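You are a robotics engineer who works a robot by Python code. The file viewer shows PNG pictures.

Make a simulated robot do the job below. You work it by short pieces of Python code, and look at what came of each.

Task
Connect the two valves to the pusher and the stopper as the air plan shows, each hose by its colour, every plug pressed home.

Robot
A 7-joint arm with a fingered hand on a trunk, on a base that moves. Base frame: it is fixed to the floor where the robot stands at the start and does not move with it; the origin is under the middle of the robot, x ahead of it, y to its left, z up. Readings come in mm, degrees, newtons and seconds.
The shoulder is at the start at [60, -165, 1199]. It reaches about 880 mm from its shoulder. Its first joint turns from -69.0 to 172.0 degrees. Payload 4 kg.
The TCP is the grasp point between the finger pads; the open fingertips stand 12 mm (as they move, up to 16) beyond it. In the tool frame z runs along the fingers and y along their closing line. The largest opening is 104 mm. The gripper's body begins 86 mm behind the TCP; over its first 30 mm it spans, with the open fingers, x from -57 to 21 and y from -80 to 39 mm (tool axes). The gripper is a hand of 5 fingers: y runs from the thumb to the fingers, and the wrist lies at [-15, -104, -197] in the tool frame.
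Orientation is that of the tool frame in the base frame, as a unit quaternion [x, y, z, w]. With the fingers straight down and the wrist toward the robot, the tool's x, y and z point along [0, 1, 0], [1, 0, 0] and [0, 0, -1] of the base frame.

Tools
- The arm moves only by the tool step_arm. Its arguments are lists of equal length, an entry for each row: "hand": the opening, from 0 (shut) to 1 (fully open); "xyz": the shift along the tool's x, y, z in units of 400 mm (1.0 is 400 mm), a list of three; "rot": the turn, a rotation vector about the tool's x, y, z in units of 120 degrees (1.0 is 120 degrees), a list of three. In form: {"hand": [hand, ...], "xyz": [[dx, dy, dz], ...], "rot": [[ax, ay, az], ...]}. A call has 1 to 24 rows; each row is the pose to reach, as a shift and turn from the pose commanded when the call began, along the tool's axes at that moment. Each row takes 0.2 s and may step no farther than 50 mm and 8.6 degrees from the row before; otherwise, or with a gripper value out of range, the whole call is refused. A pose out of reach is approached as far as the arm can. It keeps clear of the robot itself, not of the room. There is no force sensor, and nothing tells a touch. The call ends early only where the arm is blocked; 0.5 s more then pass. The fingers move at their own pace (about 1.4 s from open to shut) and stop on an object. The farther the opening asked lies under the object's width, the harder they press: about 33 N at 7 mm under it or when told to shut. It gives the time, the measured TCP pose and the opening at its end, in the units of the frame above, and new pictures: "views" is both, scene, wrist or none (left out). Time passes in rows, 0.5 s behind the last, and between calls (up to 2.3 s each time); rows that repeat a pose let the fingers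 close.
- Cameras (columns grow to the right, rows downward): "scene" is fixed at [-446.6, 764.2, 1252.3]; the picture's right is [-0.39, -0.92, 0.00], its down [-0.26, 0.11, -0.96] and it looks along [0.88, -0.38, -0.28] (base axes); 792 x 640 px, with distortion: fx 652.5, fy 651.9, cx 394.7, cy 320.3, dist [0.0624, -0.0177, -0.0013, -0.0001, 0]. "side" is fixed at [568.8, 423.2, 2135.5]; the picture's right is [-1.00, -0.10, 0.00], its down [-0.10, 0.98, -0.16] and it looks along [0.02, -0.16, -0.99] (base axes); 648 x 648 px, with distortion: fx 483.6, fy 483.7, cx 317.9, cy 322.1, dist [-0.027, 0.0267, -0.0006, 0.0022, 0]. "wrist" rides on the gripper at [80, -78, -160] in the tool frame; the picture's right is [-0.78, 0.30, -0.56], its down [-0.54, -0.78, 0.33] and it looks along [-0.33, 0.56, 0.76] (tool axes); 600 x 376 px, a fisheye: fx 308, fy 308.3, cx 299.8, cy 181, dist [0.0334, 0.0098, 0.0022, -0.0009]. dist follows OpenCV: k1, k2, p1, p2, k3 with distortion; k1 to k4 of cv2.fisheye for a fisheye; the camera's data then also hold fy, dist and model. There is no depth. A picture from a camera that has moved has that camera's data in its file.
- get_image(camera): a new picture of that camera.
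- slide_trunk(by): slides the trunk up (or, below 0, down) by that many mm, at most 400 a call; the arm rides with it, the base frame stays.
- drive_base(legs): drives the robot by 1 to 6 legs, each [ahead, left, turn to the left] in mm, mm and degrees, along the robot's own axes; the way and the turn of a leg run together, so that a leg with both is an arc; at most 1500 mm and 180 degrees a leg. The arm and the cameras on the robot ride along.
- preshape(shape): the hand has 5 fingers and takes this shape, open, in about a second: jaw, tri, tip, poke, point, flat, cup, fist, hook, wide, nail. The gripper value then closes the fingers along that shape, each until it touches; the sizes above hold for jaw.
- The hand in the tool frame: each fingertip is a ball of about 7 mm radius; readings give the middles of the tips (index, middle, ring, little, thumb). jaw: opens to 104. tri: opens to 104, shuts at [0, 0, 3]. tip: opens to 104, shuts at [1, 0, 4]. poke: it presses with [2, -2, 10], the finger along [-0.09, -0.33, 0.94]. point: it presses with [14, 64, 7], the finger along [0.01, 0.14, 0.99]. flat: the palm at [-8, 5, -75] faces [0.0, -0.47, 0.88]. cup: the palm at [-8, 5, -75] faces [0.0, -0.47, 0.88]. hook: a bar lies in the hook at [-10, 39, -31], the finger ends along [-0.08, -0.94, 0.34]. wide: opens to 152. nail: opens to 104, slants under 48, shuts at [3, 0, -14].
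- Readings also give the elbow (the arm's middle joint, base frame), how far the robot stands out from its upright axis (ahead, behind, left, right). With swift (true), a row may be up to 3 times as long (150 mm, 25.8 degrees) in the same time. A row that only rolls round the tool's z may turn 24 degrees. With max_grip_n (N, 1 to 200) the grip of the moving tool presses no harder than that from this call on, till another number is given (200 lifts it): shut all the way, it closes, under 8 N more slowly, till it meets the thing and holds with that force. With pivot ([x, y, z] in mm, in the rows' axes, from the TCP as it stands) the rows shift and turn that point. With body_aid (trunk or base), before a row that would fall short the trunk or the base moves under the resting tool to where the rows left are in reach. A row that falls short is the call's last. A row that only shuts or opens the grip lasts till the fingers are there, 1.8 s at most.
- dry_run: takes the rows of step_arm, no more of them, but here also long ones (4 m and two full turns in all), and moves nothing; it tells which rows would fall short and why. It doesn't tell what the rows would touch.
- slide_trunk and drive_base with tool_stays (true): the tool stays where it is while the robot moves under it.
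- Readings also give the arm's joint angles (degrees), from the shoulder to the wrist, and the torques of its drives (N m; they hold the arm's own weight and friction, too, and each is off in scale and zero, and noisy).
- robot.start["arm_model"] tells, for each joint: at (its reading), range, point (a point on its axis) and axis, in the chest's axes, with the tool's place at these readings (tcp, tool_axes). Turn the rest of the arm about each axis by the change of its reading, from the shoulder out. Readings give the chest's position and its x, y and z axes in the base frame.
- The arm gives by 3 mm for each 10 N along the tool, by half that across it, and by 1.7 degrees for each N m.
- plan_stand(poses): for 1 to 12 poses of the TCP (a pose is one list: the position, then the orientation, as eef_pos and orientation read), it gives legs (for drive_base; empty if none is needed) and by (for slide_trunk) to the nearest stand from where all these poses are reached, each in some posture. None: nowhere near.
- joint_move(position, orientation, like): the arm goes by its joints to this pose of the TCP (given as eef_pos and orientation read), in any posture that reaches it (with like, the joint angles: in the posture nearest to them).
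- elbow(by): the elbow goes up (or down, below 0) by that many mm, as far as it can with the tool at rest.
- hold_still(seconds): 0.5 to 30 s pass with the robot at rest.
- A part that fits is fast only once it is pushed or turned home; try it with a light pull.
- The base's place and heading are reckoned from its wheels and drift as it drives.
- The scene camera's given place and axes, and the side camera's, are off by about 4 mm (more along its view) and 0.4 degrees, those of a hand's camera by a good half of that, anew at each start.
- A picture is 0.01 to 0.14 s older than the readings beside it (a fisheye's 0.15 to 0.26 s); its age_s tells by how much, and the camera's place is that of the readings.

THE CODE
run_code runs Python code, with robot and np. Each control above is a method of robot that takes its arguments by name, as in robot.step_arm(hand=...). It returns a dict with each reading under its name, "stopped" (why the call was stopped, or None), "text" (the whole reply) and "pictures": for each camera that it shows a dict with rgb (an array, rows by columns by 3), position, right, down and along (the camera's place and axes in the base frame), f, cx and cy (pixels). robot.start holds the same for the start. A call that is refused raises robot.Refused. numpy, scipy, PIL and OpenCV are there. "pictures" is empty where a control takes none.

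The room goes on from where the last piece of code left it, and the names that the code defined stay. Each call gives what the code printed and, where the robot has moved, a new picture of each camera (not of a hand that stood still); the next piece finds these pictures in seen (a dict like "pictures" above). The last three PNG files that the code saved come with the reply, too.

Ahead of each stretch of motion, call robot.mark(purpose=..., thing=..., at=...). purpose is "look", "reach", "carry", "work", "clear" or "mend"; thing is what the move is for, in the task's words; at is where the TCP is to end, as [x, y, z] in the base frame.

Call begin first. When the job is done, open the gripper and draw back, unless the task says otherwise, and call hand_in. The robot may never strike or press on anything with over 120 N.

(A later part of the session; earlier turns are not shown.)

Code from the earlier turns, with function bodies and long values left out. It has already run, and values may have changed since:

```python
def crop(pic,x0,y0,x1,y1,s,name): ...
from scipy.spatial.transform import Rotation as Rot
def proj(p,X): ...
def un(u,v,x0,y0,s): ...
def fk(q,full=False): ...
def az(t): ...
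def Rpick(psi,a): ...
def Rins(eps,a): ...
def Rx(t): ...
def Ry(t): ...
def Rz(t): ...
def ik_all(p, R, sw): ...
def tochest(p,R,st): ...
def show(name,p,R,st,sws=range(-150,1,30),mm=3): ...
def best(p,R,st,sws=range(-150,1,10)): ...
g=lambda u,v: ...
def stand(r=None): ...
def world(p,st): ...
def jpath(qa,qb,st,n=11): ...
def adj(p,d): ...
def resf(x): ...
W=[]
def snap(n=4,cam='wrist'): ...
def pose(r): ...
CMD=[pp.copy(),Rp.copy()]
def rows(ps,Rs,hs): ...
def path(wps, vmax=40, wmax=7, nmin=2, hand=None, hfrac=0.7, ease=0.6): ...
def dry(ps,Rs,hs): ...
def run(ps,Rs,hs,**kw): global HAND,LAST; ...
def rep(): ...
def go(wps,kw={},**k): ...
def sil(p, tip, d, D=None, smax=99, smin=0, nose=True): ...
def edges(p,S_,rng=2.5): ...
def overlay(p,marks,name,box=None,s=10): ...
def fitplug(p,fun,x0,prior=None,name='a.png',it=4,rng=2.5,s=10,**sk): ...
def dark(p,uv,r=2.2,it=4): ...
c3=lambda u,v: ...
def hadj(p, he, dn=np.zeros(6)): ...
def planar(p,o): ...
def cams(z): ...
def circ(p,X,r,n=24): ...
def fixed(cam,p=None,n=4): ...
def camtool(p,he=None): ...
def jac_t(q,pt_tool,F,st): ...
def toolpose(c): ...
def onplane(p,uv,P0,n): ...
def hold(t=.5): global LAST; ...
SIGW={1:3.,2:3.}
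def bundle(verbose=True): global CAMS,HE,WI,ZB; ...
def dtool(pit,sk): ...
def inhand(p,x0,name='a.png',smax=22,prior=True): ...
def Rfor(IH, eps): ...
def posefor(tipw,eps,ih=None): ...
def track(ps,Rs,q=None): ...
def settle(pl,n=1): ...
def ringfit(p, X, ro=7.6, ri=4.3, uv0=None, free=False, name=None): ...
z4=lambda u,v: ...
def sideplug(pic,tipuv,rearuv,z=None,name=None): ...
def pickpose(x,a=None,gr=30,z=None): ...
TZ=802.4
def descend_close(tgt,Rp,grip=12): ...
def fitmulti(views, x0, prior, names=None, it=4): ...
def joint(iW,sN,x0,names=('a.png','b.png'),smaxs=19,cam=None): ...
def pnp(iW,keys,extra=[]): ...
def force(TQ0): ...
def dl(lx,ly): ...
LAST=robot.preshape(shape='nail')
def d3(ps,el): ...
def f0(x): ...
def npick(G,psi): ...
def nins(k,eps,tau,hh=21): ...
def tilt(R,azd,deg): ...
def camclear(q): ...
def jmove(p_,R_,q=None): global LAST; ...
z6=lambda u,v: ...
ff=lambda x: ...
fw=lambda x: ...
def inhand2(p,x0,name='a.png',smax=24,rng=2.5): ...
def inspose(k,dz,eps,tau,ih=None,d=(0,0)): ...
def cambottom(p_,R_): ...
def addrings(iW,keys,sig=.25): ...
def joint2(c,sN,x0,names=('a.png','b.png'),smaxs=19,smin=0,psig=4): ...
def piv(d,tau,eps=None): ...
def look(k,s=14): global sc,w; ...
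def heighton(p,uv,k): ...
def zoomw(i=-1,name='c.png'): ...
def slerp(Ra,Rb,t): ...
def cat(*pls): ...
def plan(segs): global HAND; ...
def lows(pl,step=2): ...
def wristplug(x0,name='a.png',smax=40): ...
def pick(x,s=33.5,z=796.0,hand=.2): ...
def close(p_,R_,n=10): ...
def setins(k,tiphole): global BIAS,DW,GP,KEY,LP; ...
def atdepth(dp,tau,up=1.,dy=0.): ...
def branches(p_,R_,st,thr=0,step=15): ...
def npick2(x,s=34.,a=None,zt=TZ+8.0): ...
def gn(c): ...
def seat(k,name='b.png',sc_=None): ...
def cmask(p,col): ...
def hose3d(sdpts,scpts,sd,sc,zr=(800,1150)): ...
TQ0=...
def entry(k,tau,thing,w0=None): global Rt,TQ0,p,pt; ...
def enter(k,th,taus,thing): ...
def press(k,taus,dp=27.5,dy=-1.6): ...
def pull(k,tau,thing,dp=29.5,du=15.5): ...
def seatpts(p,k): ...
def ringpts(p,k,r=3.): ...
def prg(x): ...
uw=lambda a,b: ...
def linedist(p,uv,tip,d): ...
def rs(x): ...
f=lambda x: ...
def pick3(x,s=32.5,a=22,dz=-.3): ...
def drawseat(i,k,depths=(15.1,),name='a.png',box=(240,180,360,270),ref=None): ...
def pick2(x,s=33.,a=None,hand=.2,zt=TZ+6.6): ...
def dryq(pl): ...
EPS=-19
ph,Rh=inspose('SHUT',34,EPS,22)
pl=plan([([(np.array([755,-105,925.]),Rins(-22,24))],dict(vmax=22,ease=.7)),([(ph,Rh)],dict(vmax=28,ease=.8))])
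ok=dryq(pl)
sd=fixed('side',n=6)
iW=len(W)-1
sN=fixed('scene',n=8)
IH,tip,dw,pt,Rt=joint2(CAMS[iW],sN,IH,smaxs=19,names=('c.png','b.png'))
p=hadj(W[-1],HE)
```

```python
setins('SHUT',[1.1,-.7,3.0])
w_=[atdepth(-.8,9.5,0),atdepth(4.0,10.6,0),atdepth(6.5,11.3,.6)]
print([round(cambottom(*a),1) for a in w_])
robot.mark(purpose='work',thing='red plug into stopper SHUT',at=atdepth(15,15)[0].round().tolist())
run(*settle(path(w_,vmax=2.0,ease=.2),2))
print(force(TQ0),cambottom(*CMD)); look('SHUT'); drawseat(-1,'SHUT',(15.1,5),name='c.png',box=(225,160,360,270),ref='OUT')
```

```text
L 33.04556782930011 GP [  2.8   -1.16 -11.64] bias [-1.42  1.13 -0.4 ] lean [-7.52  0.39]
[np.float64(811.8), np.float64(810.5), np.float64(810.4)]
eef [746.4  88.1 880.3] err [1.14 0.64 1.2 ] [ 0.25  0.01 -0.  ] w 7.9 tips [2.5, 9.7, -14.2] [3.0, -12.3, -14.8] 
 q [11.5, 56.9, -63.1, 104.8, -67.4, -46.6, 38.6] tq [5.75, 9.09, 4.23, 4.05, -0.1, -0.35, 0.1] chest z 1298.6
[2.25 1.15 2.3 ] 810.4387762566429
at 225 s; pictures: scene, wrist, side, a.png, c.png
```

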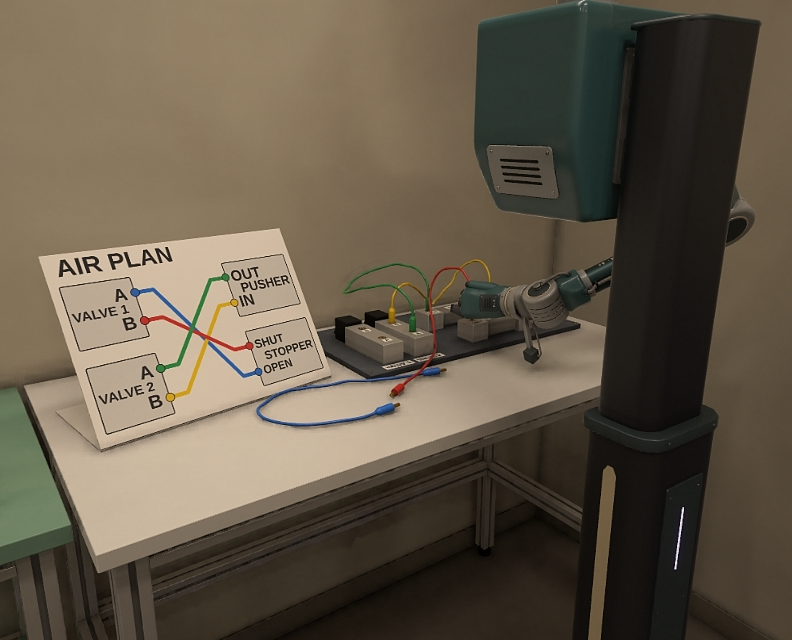

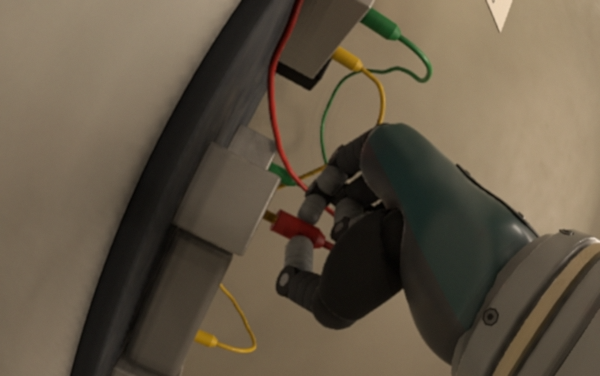

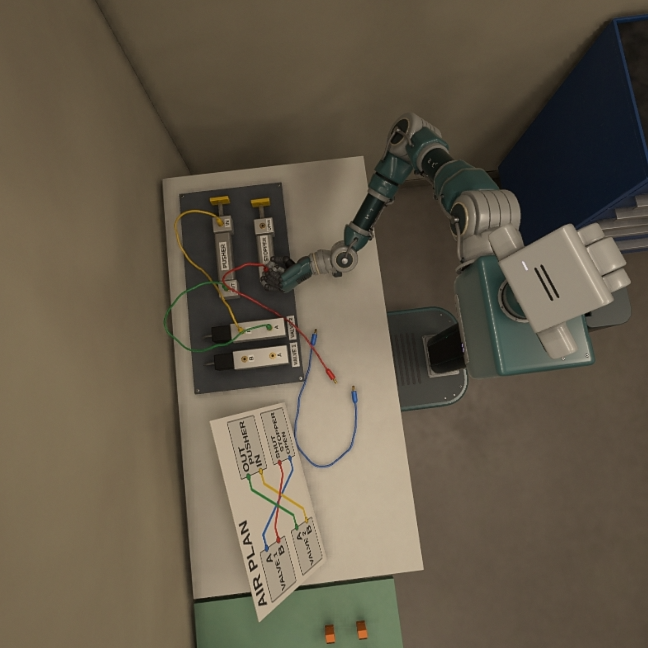

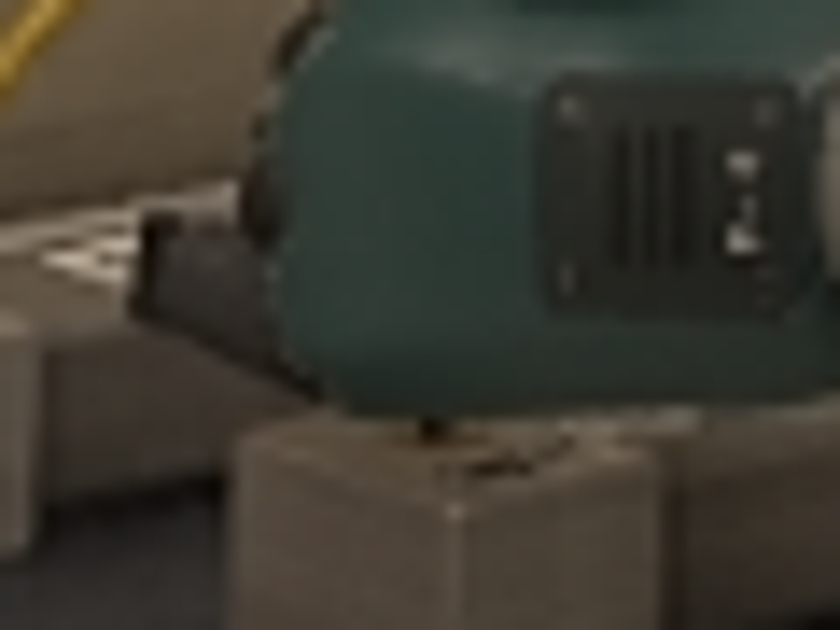

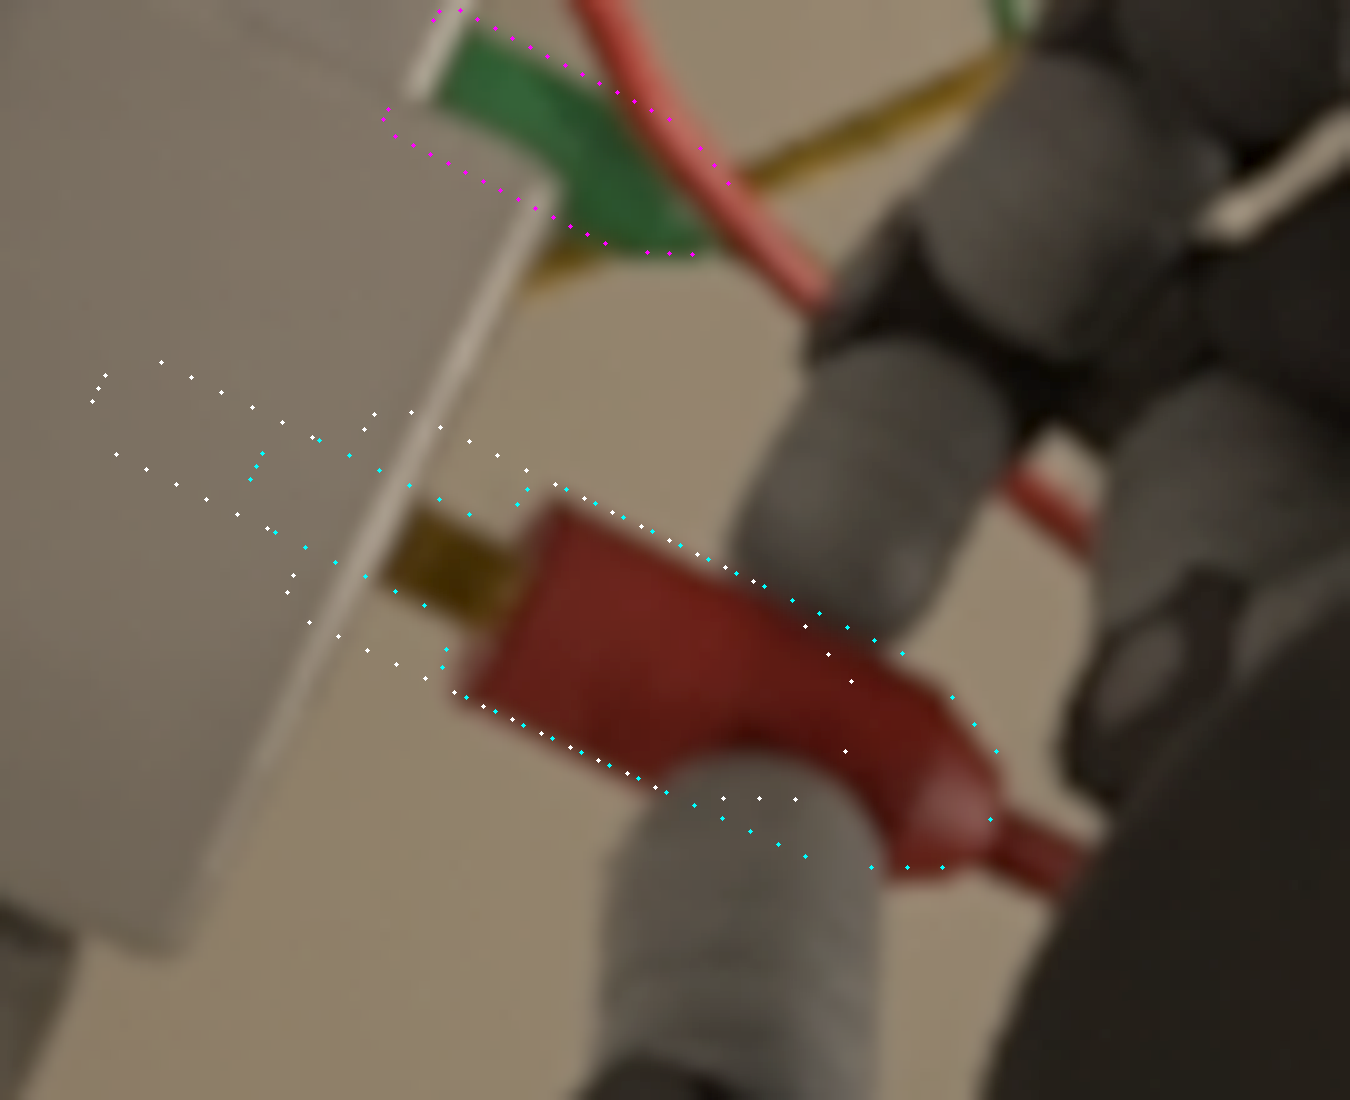

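```python
w_=[atdepth(8,11.8,1,-.2),atdepth(12.5,13.3,1,-.6)]
r=run(*path(w_,vmax=2.0,ease=.2)); print(force(TQ0))
if r['width']>5: press('SHUT',(14.1,17),dp=27.5,dy=-1.2); drawseat(-1,'SHUT',(15.1,11),name='c.png',box=(225,160,360,270),ref='OUT')
```

```text
eef [744.6  87.6 874.4] err [1.26 0.62 1.67] [-0.08  0.05  0.01] w 7.8 tips [2.5, 9.7, -14.2] [1.6, -13.3, -14.8] 
 q [11.4, 56.9, -63.0, 104.9, -65.4, -45.7, 38.2] tq [5.01, 8.2, 3.33, 3.52, 0.24, -0.08, 0.12] chest z 1298.7
[1.83 0.71 4.63]
[np.float64(811.0), np.float64(807.9)]
eef [744.2  88.1 864.7] err [1.15 1.87 7.74] [ 0.21 -0.38 -0.13] w 5.7 tips [3.9, 9.2, -12.4] [0.2, -11.6, -15.5] 
 q [11.7, 56.8, -62.7, 104.3, -62.3, -43.5, 38.6] tq [0.17, 7.87, -0.52, 0.27, 1.83, 0.87, 0.33] chest z 1299.4
[ 1.72  1.65 15.17] 814.1699196047916
at 228 s; pictures: scene, wrist, side, a.png, c.png
```

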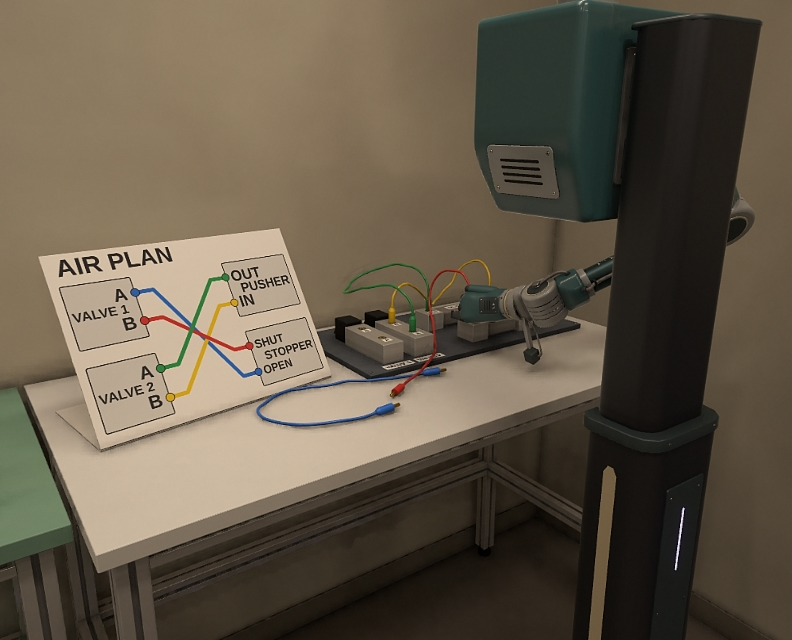

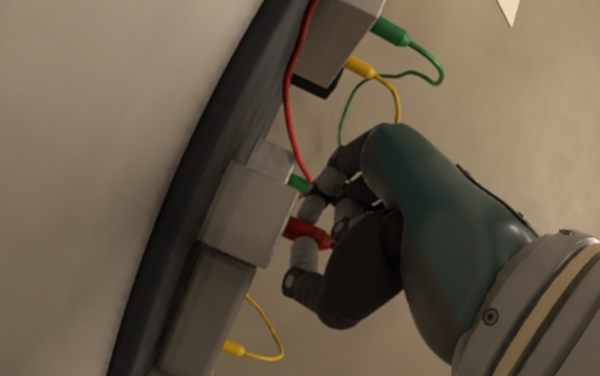

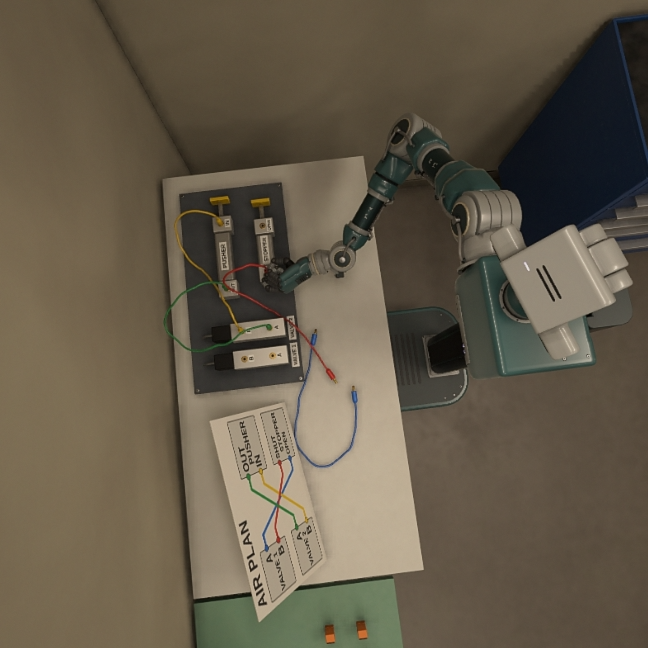

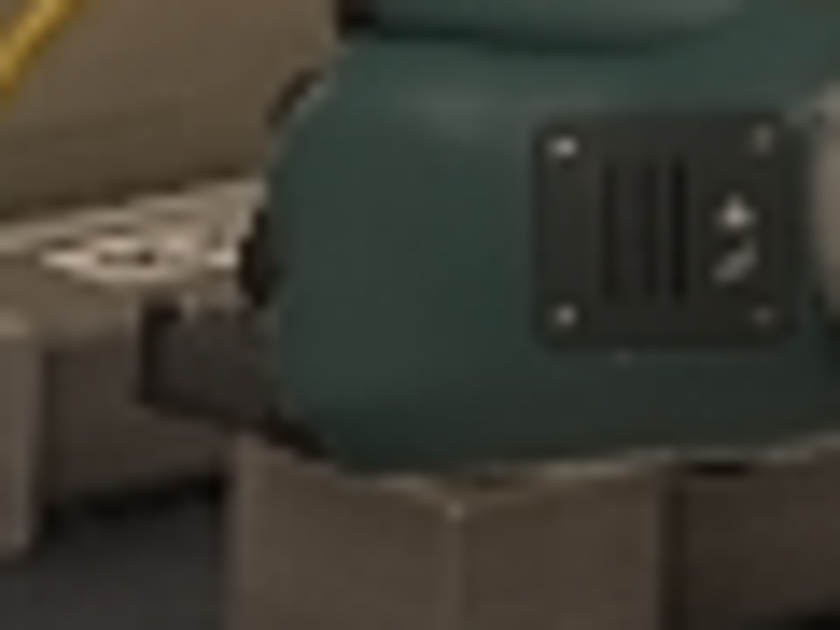

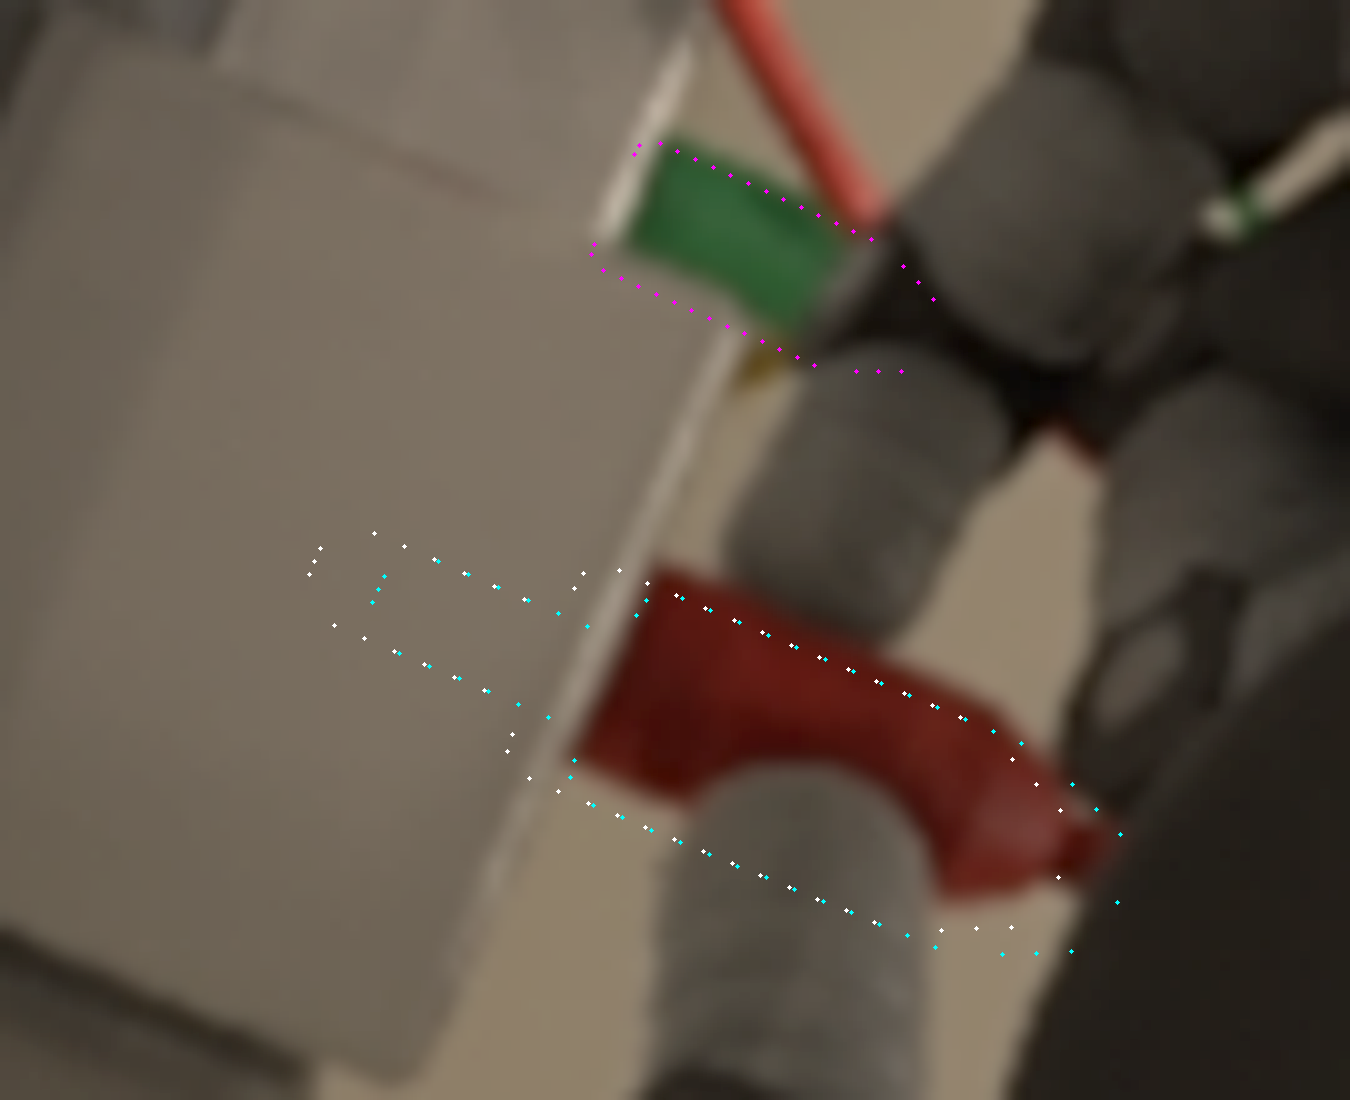

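```python
robot.mark(purpose='work',thing='light pull on the red plug in stopper SHUT',at=atdepth(15,17)[0].round().tolist())
run(*settle(path([atdepth(14.3,17,1,-.5)],vmax=4,ease=.5),2),max_grip_n=19)
print(force(TQ0)); snap(); drawseat(-1,'SHUT',(15.1,11),name='c.png',box=(225,160,360,270),ref='OUT')
sd=fixed('side',n=6); sc=fixed('scene',n=6); crop(sd,200,240,380,430,5.5,'b.png')
rL=sideplug(sd,un(640,798,230,250,6),un(580,712,230,250,6),name='a.png')
pG,Rg=npick2(rL,s=33,zt=TZ+5.8); print(pG); branches(pG,Rg,stand(),8)
```

```text
eef [744.3  86.7 869. ] err [ 0.95 -0.38 -1.16] [-0.17  0.27 -0.06] w 5.4 tips [3.9, 9.2, -12.4] [3.1, -12.2, -15.3] 
 q [11.7, 57.6, -62.6, 106.0, -60.3, -43.7, 36.8] tq [7.77, 9.3, 6.78, 6.2, -1.29, -1.08, -0.05] chest z 1299.0
[ 4.42  1.26 -5.83]
fit rms px 0.32 n 51 / 51
[518.34 368.21 809.  ] 130.05293847645225 [518.6  369.24 128.27]
[539.26 343.88 793.59]
L 407
   -105 [  69.   24. -130.  111.   -0.  -51.  114.] 16.5
   -90 [  57.   31. -116.  111.    2.  -51.   98.] 30.8
   -75 [  44.   34. -100.  111.    4.  -52.   82.] 32.9
   -60 [ 29.  35. -83. 111.   6. -53.  66.] 32.9
   -45 [ 15.  31. -66. 111.   7. -54.  50.] 32.9
   -30 [  4.  25. -51. 111.   8. -56.  35.] 32.9
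   -15 [ -5.  17. -39. 111.   8. -58.  20.] 32.9
   0 [-12.   7. -29. 111.   8. -60.   5.] 29.7
   15 [-17.  -4. -20. 111.   7. -61.  -9.] 18.8
at 229 s; pictures: scene, wrist, side, c.png, b.png, a.png
```

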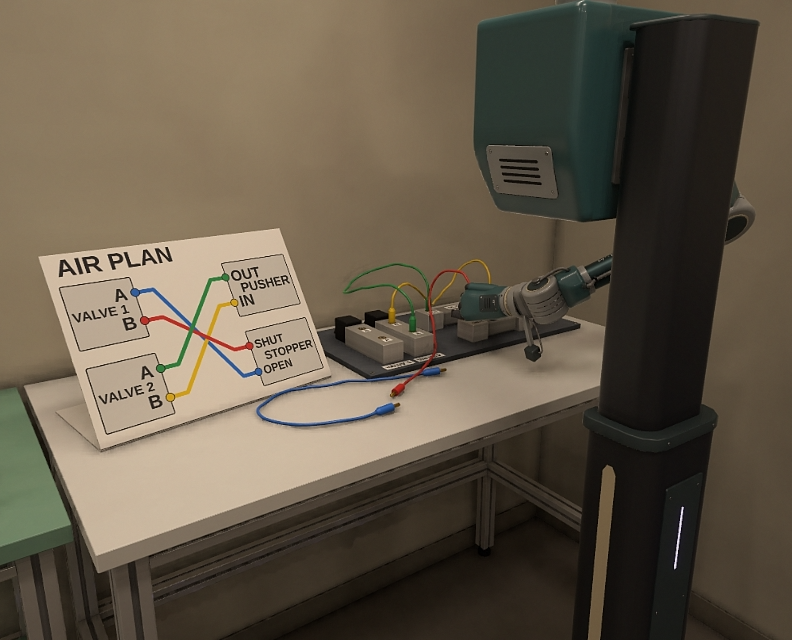

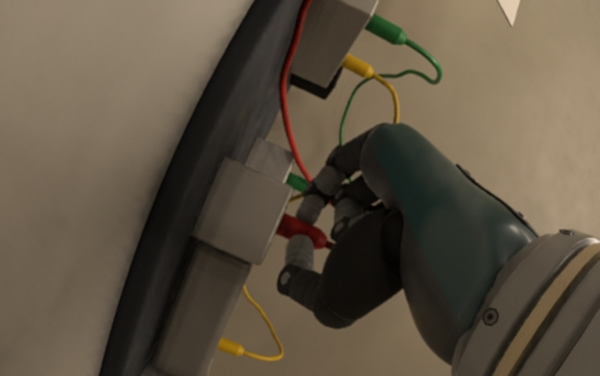

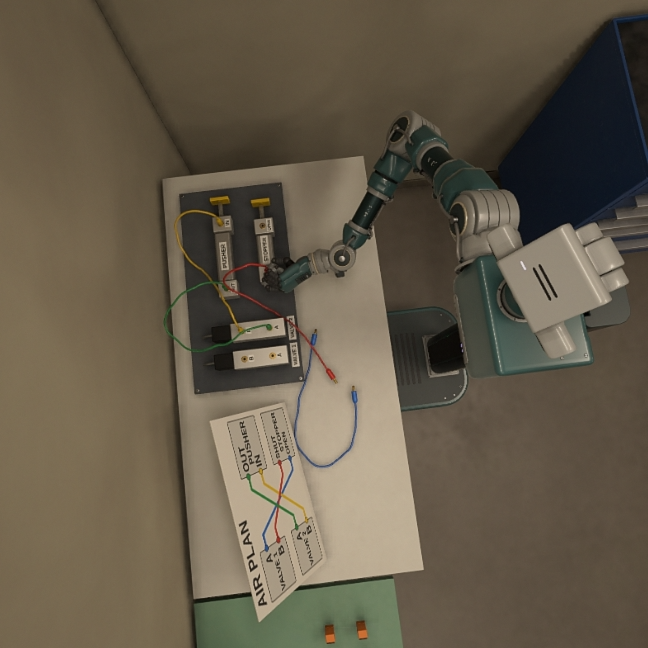

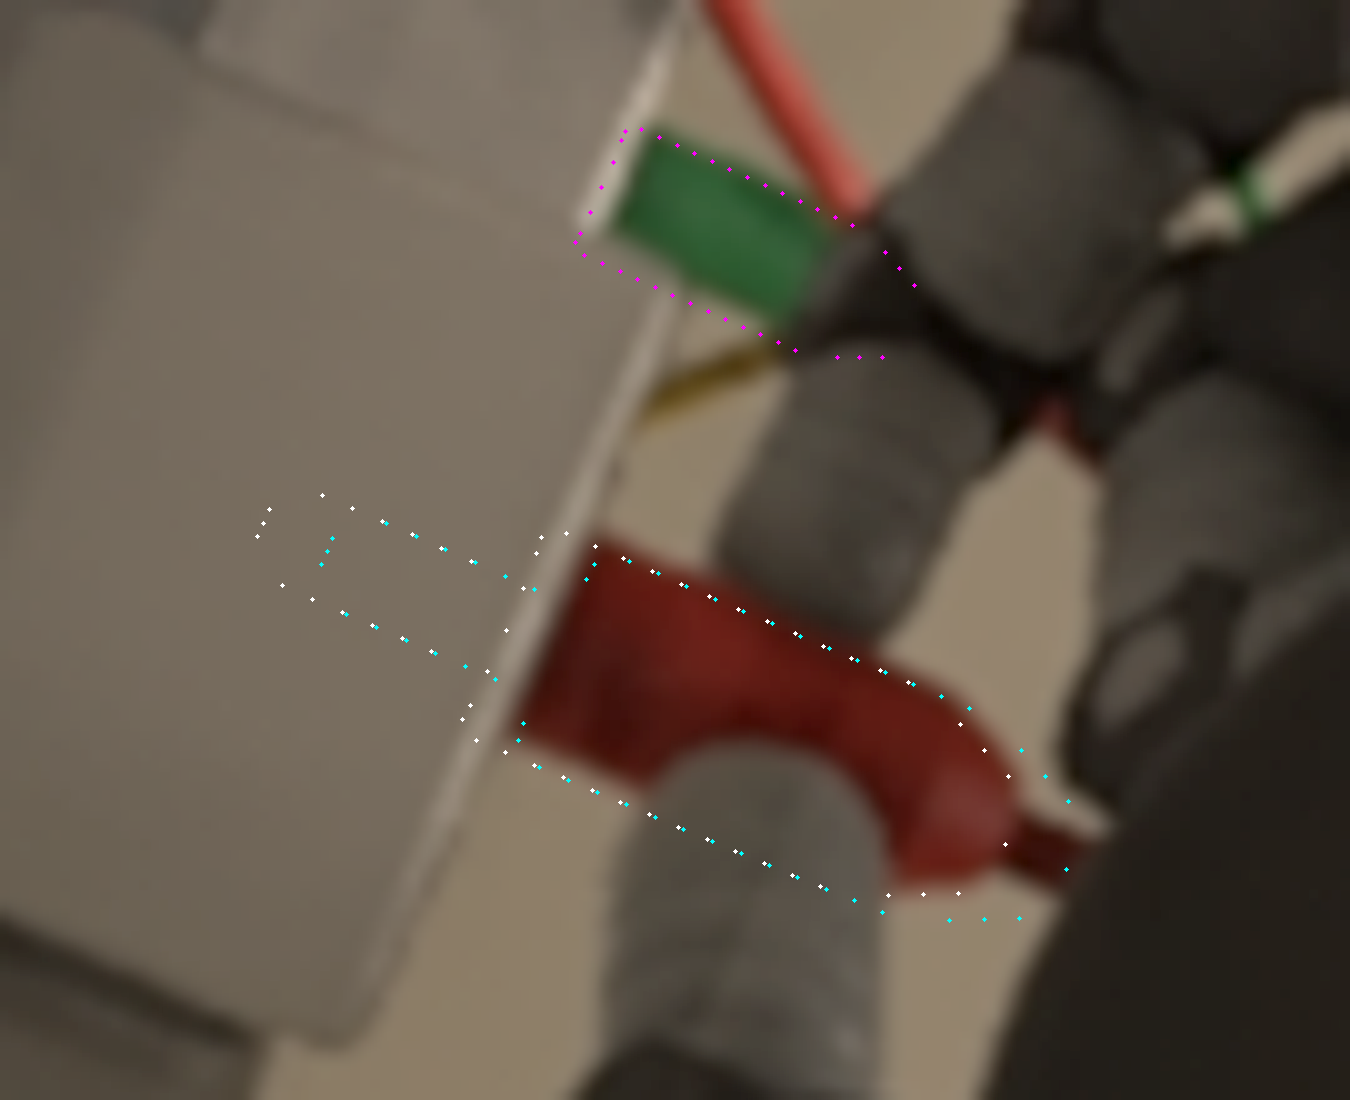

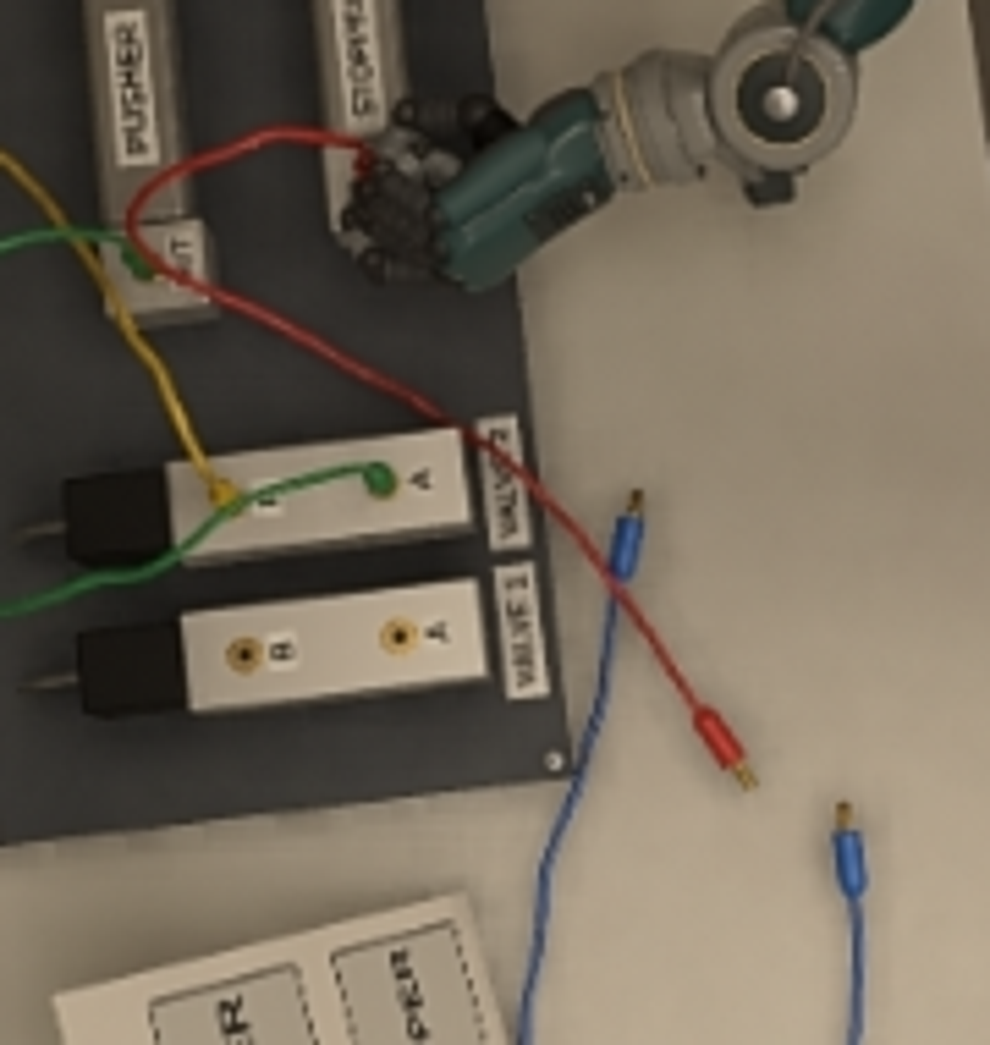

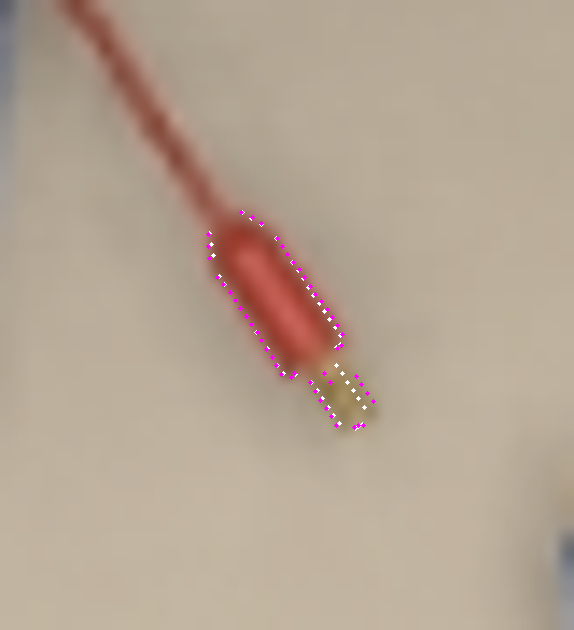

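```python
import inspect
sS=fixed('side',n=4); sC=fixed('scene',n=4)
from PIL import Image
crop(sS,170,110,470,410,3,'a.png'); Image.fromarray(sC['rgb'].astype('uint8')).save('b.png')
w=snap(); Image.fromarray(w['rgb'].astype('uint8')).save('c.png')
```

```text
at 229 s; pictures: a.png, b.png, c.png
```

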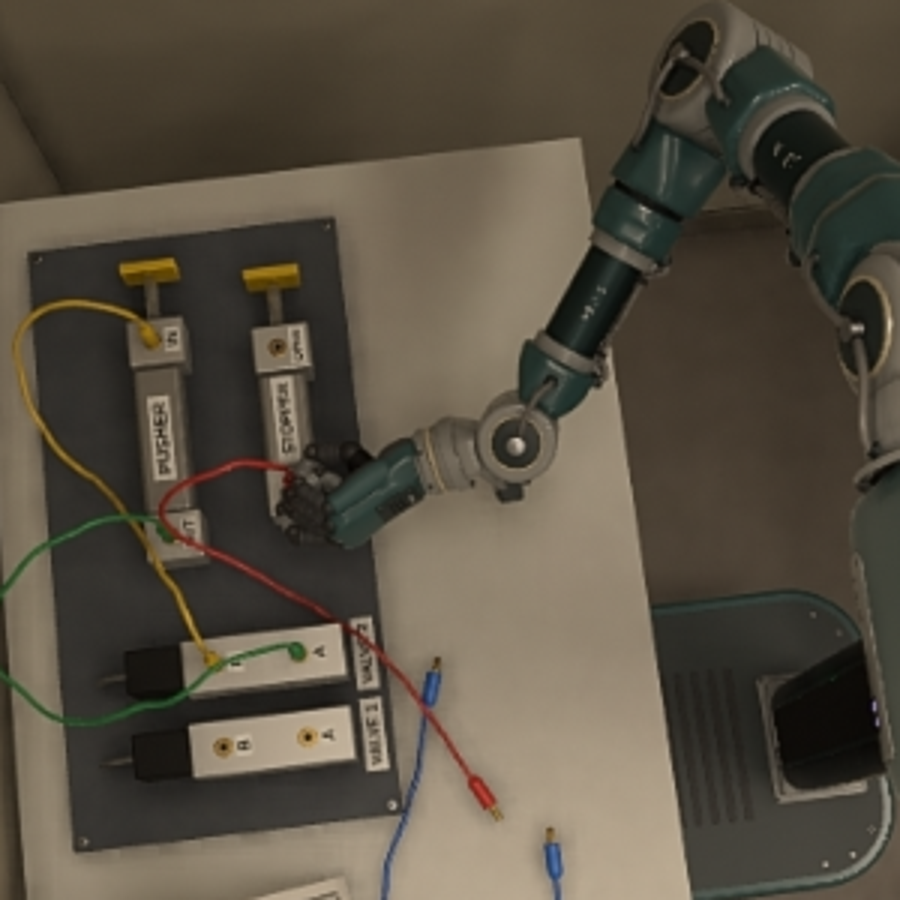

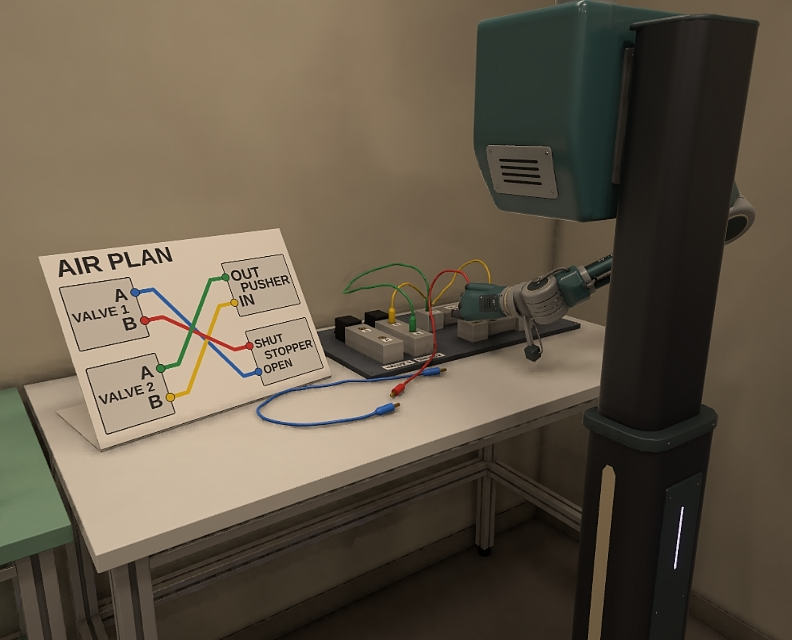

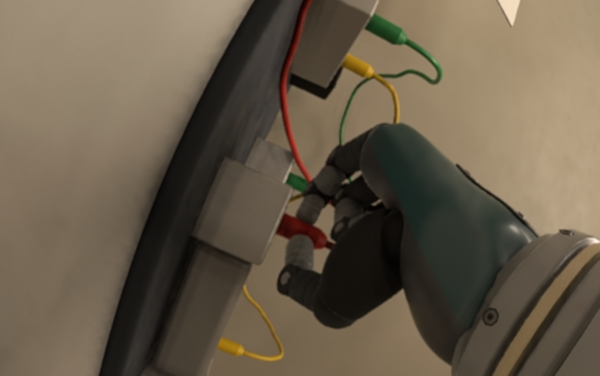

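```python
p0=CMD[0]+[0,0,-1]; R0=CMD[1].copy(); e=az(EPS)
p1=p0-45*e+[0,0,24]; R1=Rins(EPS,24)
pA=np.array([655,150,925.]); RA=slerp(R1,Rg,.35)
pB=np.array([575,290,905.]); RB=slerp(R1,Rg,.8)
segs=[([(p0,R0)],dict(nmin=2,hand=.22,hfrac=.5)),([(p1,R1)],dict(vmax=20,ease=.5))]
seg2=([(pA,RA),(pB,RB),(pG+[0,0,42],Rg)],dict(vmax=40,wmax=7,hand=.2))
pl=plan(segs+[seg2]); print(len(pl[0])); print(dryq(tuple(a[:24] for a in pl))); lows(pl)
```

```text
18
(True, 'every row is in reach\nfingertips at the last pose, as now bent (base frame): [[547.0, 351.0, 849.0], [550.0, 3')
tcp [743.  87. 869.] low [674.  39. 859.] cam [551.  71. 839.] 820
tcp [713.  97. 886.] low [643.  50. 881.] cam [519.  82. 872.] 854
tcp [696. 105. 899.] low [625.  58. 897.] cam [501.  93. 900.] 883
tcp [680. 120. 916.] low [664. 100. 915.] cam [487. 119. 944.] 929
tcp [655. 150. 925.] low [637. 131. 925.] cam [471. 159. 991.] 979
tcp [621. 206. 921.] low [602. 189. 922.] cam [ 458.  218. 1027.] 1014
tcp [585. 272. 910.] low [565. 257. 912.] cam [ 450.  279. 1050.] 1037
tcp [557. 318. 879.] low [536. 303. 883.] cam [ 448.  316. 1041.] 1029
tcp [539. 344. 836.] low [518. 330. 841.] cam [ 448.  333. 1008.] 997
at 229 s; pictures: scene, wrist, side
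```

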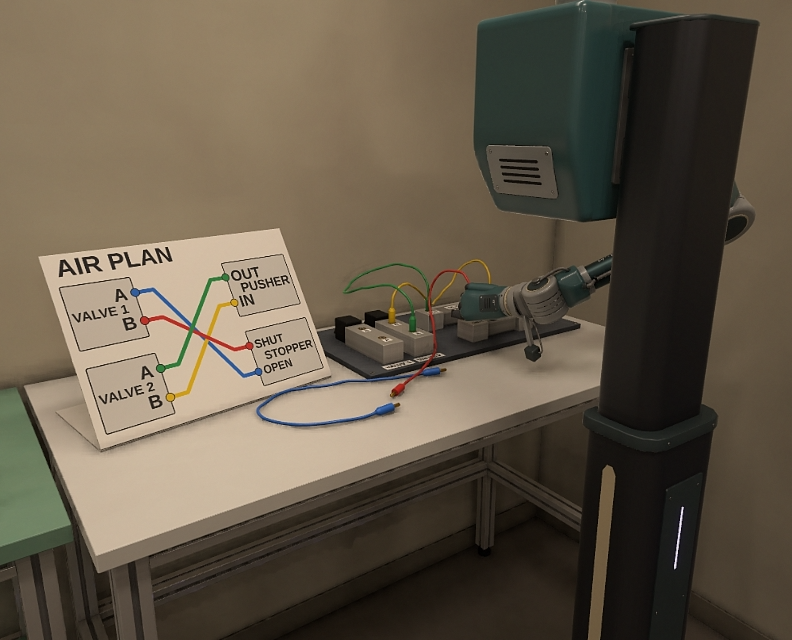

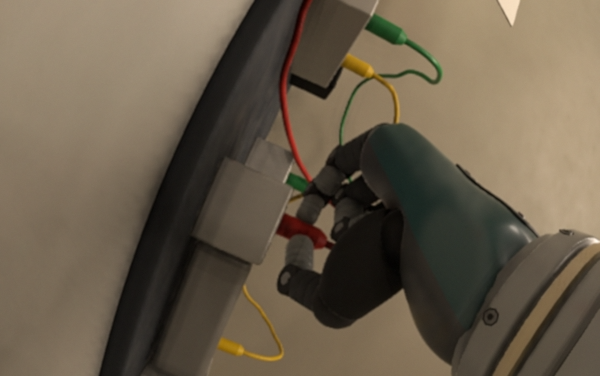

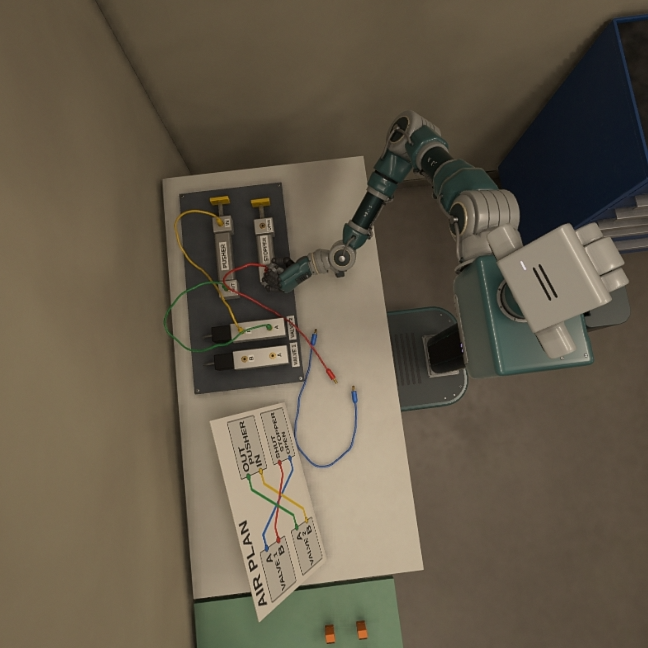

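```python
robot.mark(purpose='clear',thing='red plug in stopper SHUT',at=p1.round().tolist())
run(*plan(segs))
robot.mark(purpose='reach',thing='red hose, free plug',at=pG.round().tolist())
run(*settle(path(*seg2[:1],**seg2[1]),1),max_grip_n=10)
seat('SHUT'); w=snap(); x=wristplug(rL)
```

```text
eef [702.6 101.1 893.5] err [ 1.8  -0.63  0.34] [ 0.11  0.15 -0.16] w 23.3 tips [1.5, 18.8, -13.0] [2.5, -19.9, -15.3] 
 q [10.5, 62.2, -63.0, 118.2, -47.9, -46.8, 29.2] tq [6.94, 8.62, 5.42, 4.87, -0.83, -0.17, 0.08] chest z 1297.8
eef [541.5 340.5 836.3] err [ 2.24 -3.38  0.71] [0.06 0.06 0.04] w 20.6 tips [2.7, 18.1, -13.0] [3.2, -19.8, -15.6] 
 q [13.9, 31.9, -60.1, 118.1, 10.9, -61.0, 45.4] tq [7.9, 1.51, 4.36, 6.4, -0.21, 0.54, -0.04] chest z 1299.1
fit rms px 0.21 n 45 / 45
[518.6  369.24 128.27] -> [519.11 367.11 131.34]
at 235 s; pictures: scene, wrist, side, b.png, a.png
```

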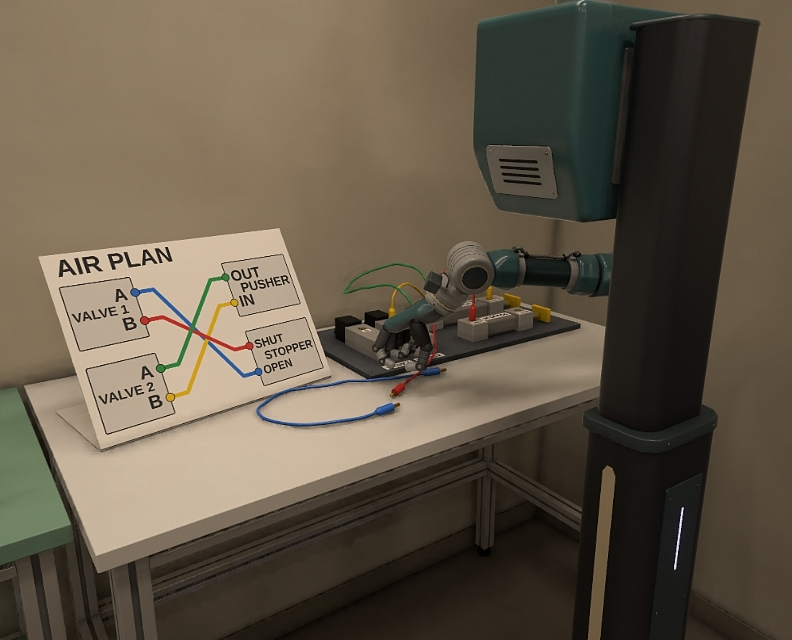

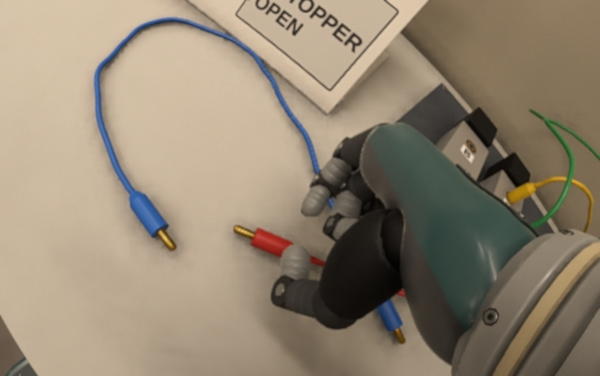

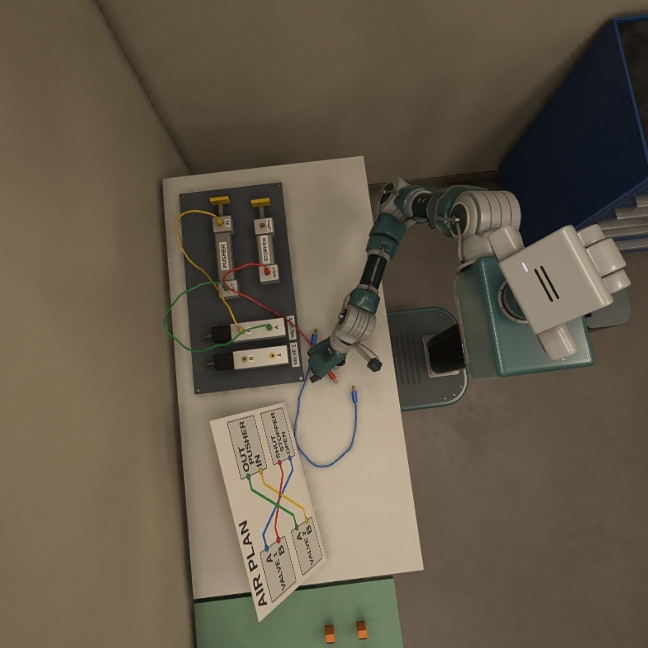

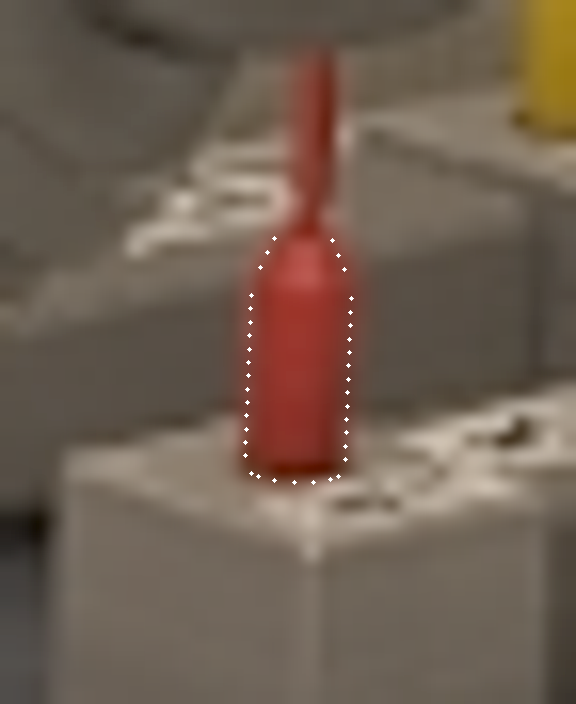

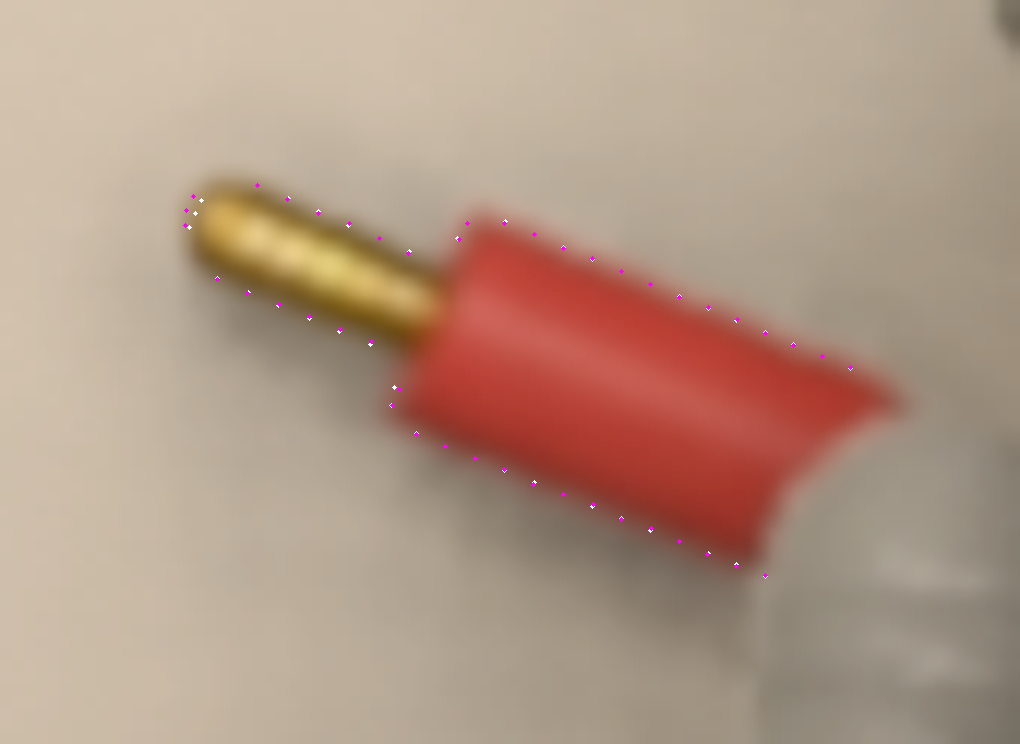

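```python
w=snap(); pt,Rt=toolpose(hadj(w,HE)); print(pt,CMD[0],pt-CMD[0],np.degrees(Rot.from_matrix(Rt@CMD[1].T).as_rotvec()))
for i in range(len(W)-14,len(W)):
    r=W[i]['rd']; print(i,r['clock'],r['eef_pos'],toolpose(hadj(W[i],HE))[0])
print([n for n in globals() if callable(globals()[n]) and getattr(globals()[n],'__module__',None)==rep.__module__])
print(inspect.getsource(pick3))
```

```text
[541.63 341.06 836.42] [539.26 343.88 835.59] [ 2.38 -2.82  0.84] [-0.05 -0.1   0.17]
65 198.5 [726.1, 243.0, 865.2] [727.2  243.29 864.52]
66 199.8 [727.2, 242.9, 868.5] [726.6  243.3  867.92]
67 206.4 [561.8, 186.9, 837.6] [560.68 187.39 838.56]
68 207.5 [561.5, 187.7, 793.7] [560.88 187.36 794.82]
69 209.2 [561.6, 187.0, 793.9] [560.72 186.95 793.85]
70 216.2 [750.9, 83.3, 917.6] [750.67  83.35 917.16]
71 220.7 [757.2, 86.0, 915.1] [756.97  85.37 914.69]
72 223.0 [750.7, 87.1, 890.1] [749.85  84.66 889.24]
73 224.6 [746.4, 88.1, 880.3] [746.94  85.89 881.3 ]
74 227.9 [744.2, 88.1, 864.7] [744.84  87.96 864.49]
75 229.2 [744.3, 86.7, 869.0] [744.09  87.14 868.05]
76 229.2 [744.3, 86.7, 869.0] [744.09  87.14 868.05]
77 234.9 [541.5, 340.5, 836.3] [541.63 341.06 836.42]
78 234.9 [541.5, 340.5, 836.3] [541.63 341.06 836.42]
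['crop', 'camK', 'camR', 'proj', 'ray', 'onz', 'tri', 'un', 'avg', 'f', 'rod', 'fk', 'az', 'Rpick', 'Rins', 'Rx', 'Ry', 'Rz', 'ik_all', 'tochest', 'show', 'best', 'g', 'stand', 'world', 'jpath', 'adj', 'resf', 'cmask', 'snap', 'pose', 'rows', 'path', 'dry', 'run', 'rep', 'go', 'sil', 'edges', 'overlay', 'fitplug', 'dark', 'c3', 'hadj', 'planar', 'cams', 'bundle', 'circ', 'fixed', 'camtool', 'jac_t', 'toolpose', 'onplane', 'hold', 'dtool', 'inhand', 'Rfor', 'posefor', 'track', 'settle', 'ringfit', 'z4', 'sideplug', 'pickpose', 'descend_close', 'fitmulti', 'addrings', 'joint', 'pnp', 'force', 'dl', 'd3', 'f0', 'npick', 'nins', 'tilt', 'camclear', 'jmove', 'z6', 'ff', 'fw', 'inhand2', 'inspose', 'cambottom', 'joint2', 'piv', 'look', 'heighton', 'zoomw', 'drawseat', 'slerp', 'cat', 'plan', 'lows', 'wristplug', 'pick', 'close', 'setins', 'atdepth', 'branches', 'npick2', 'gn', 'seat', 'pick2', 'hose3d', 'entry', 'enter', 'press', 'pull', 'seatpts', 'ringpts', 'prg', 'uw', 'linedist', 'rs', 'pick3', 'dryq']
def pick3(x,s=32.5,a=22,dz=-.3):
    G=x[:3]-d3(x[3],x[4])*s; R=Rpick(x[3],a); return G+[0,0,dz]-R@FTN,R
at 235 s; pictures: none, as the robot has not moved
```

```python
o=np.array([1.6,-2.1,0])
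x2=x.copy(); x2[:2]-=o[:2]
pk,Rk=pick2(x2,zt=TZ+6.0)
pw,_=npick2(x,33,zt=TZ+6.0); w=snap(); print('want',pw,'is',pose(LAST)[0],toolpose(hadj(w,HE))[0])
crop(w,220,160,380,300,6,'c.png'); xx=wristplug(x,smax=26)
```

```text
eef [539.8 345.2 794.1] err [0.31 0.22 0.31] [-0.02  0.09  0.02] w 20.6 tips [2.7, 18.1, -13.0] [3.2, -19.8, -15.6] 
 q [13.3, 31.0, -61.8, 110.8, 11.3, -53.4, 42.3] tq [7.1, 2.0, 4.15, 6.55, -0.3, 0.64, 0.01] chest z 1299.1
force [-0.03 -0.23  0.18]
want [541.09 342.88 793.79] is [539.8 345.2 794.1] [540.33 345.01 794.12]
fit rms px 0.41 n 31 / 31
[519.11 367.11 131.34] -> [517.58 366.93 131.98]
at 236 s; pictures: scene, wrist, side, c.png, a.png
```

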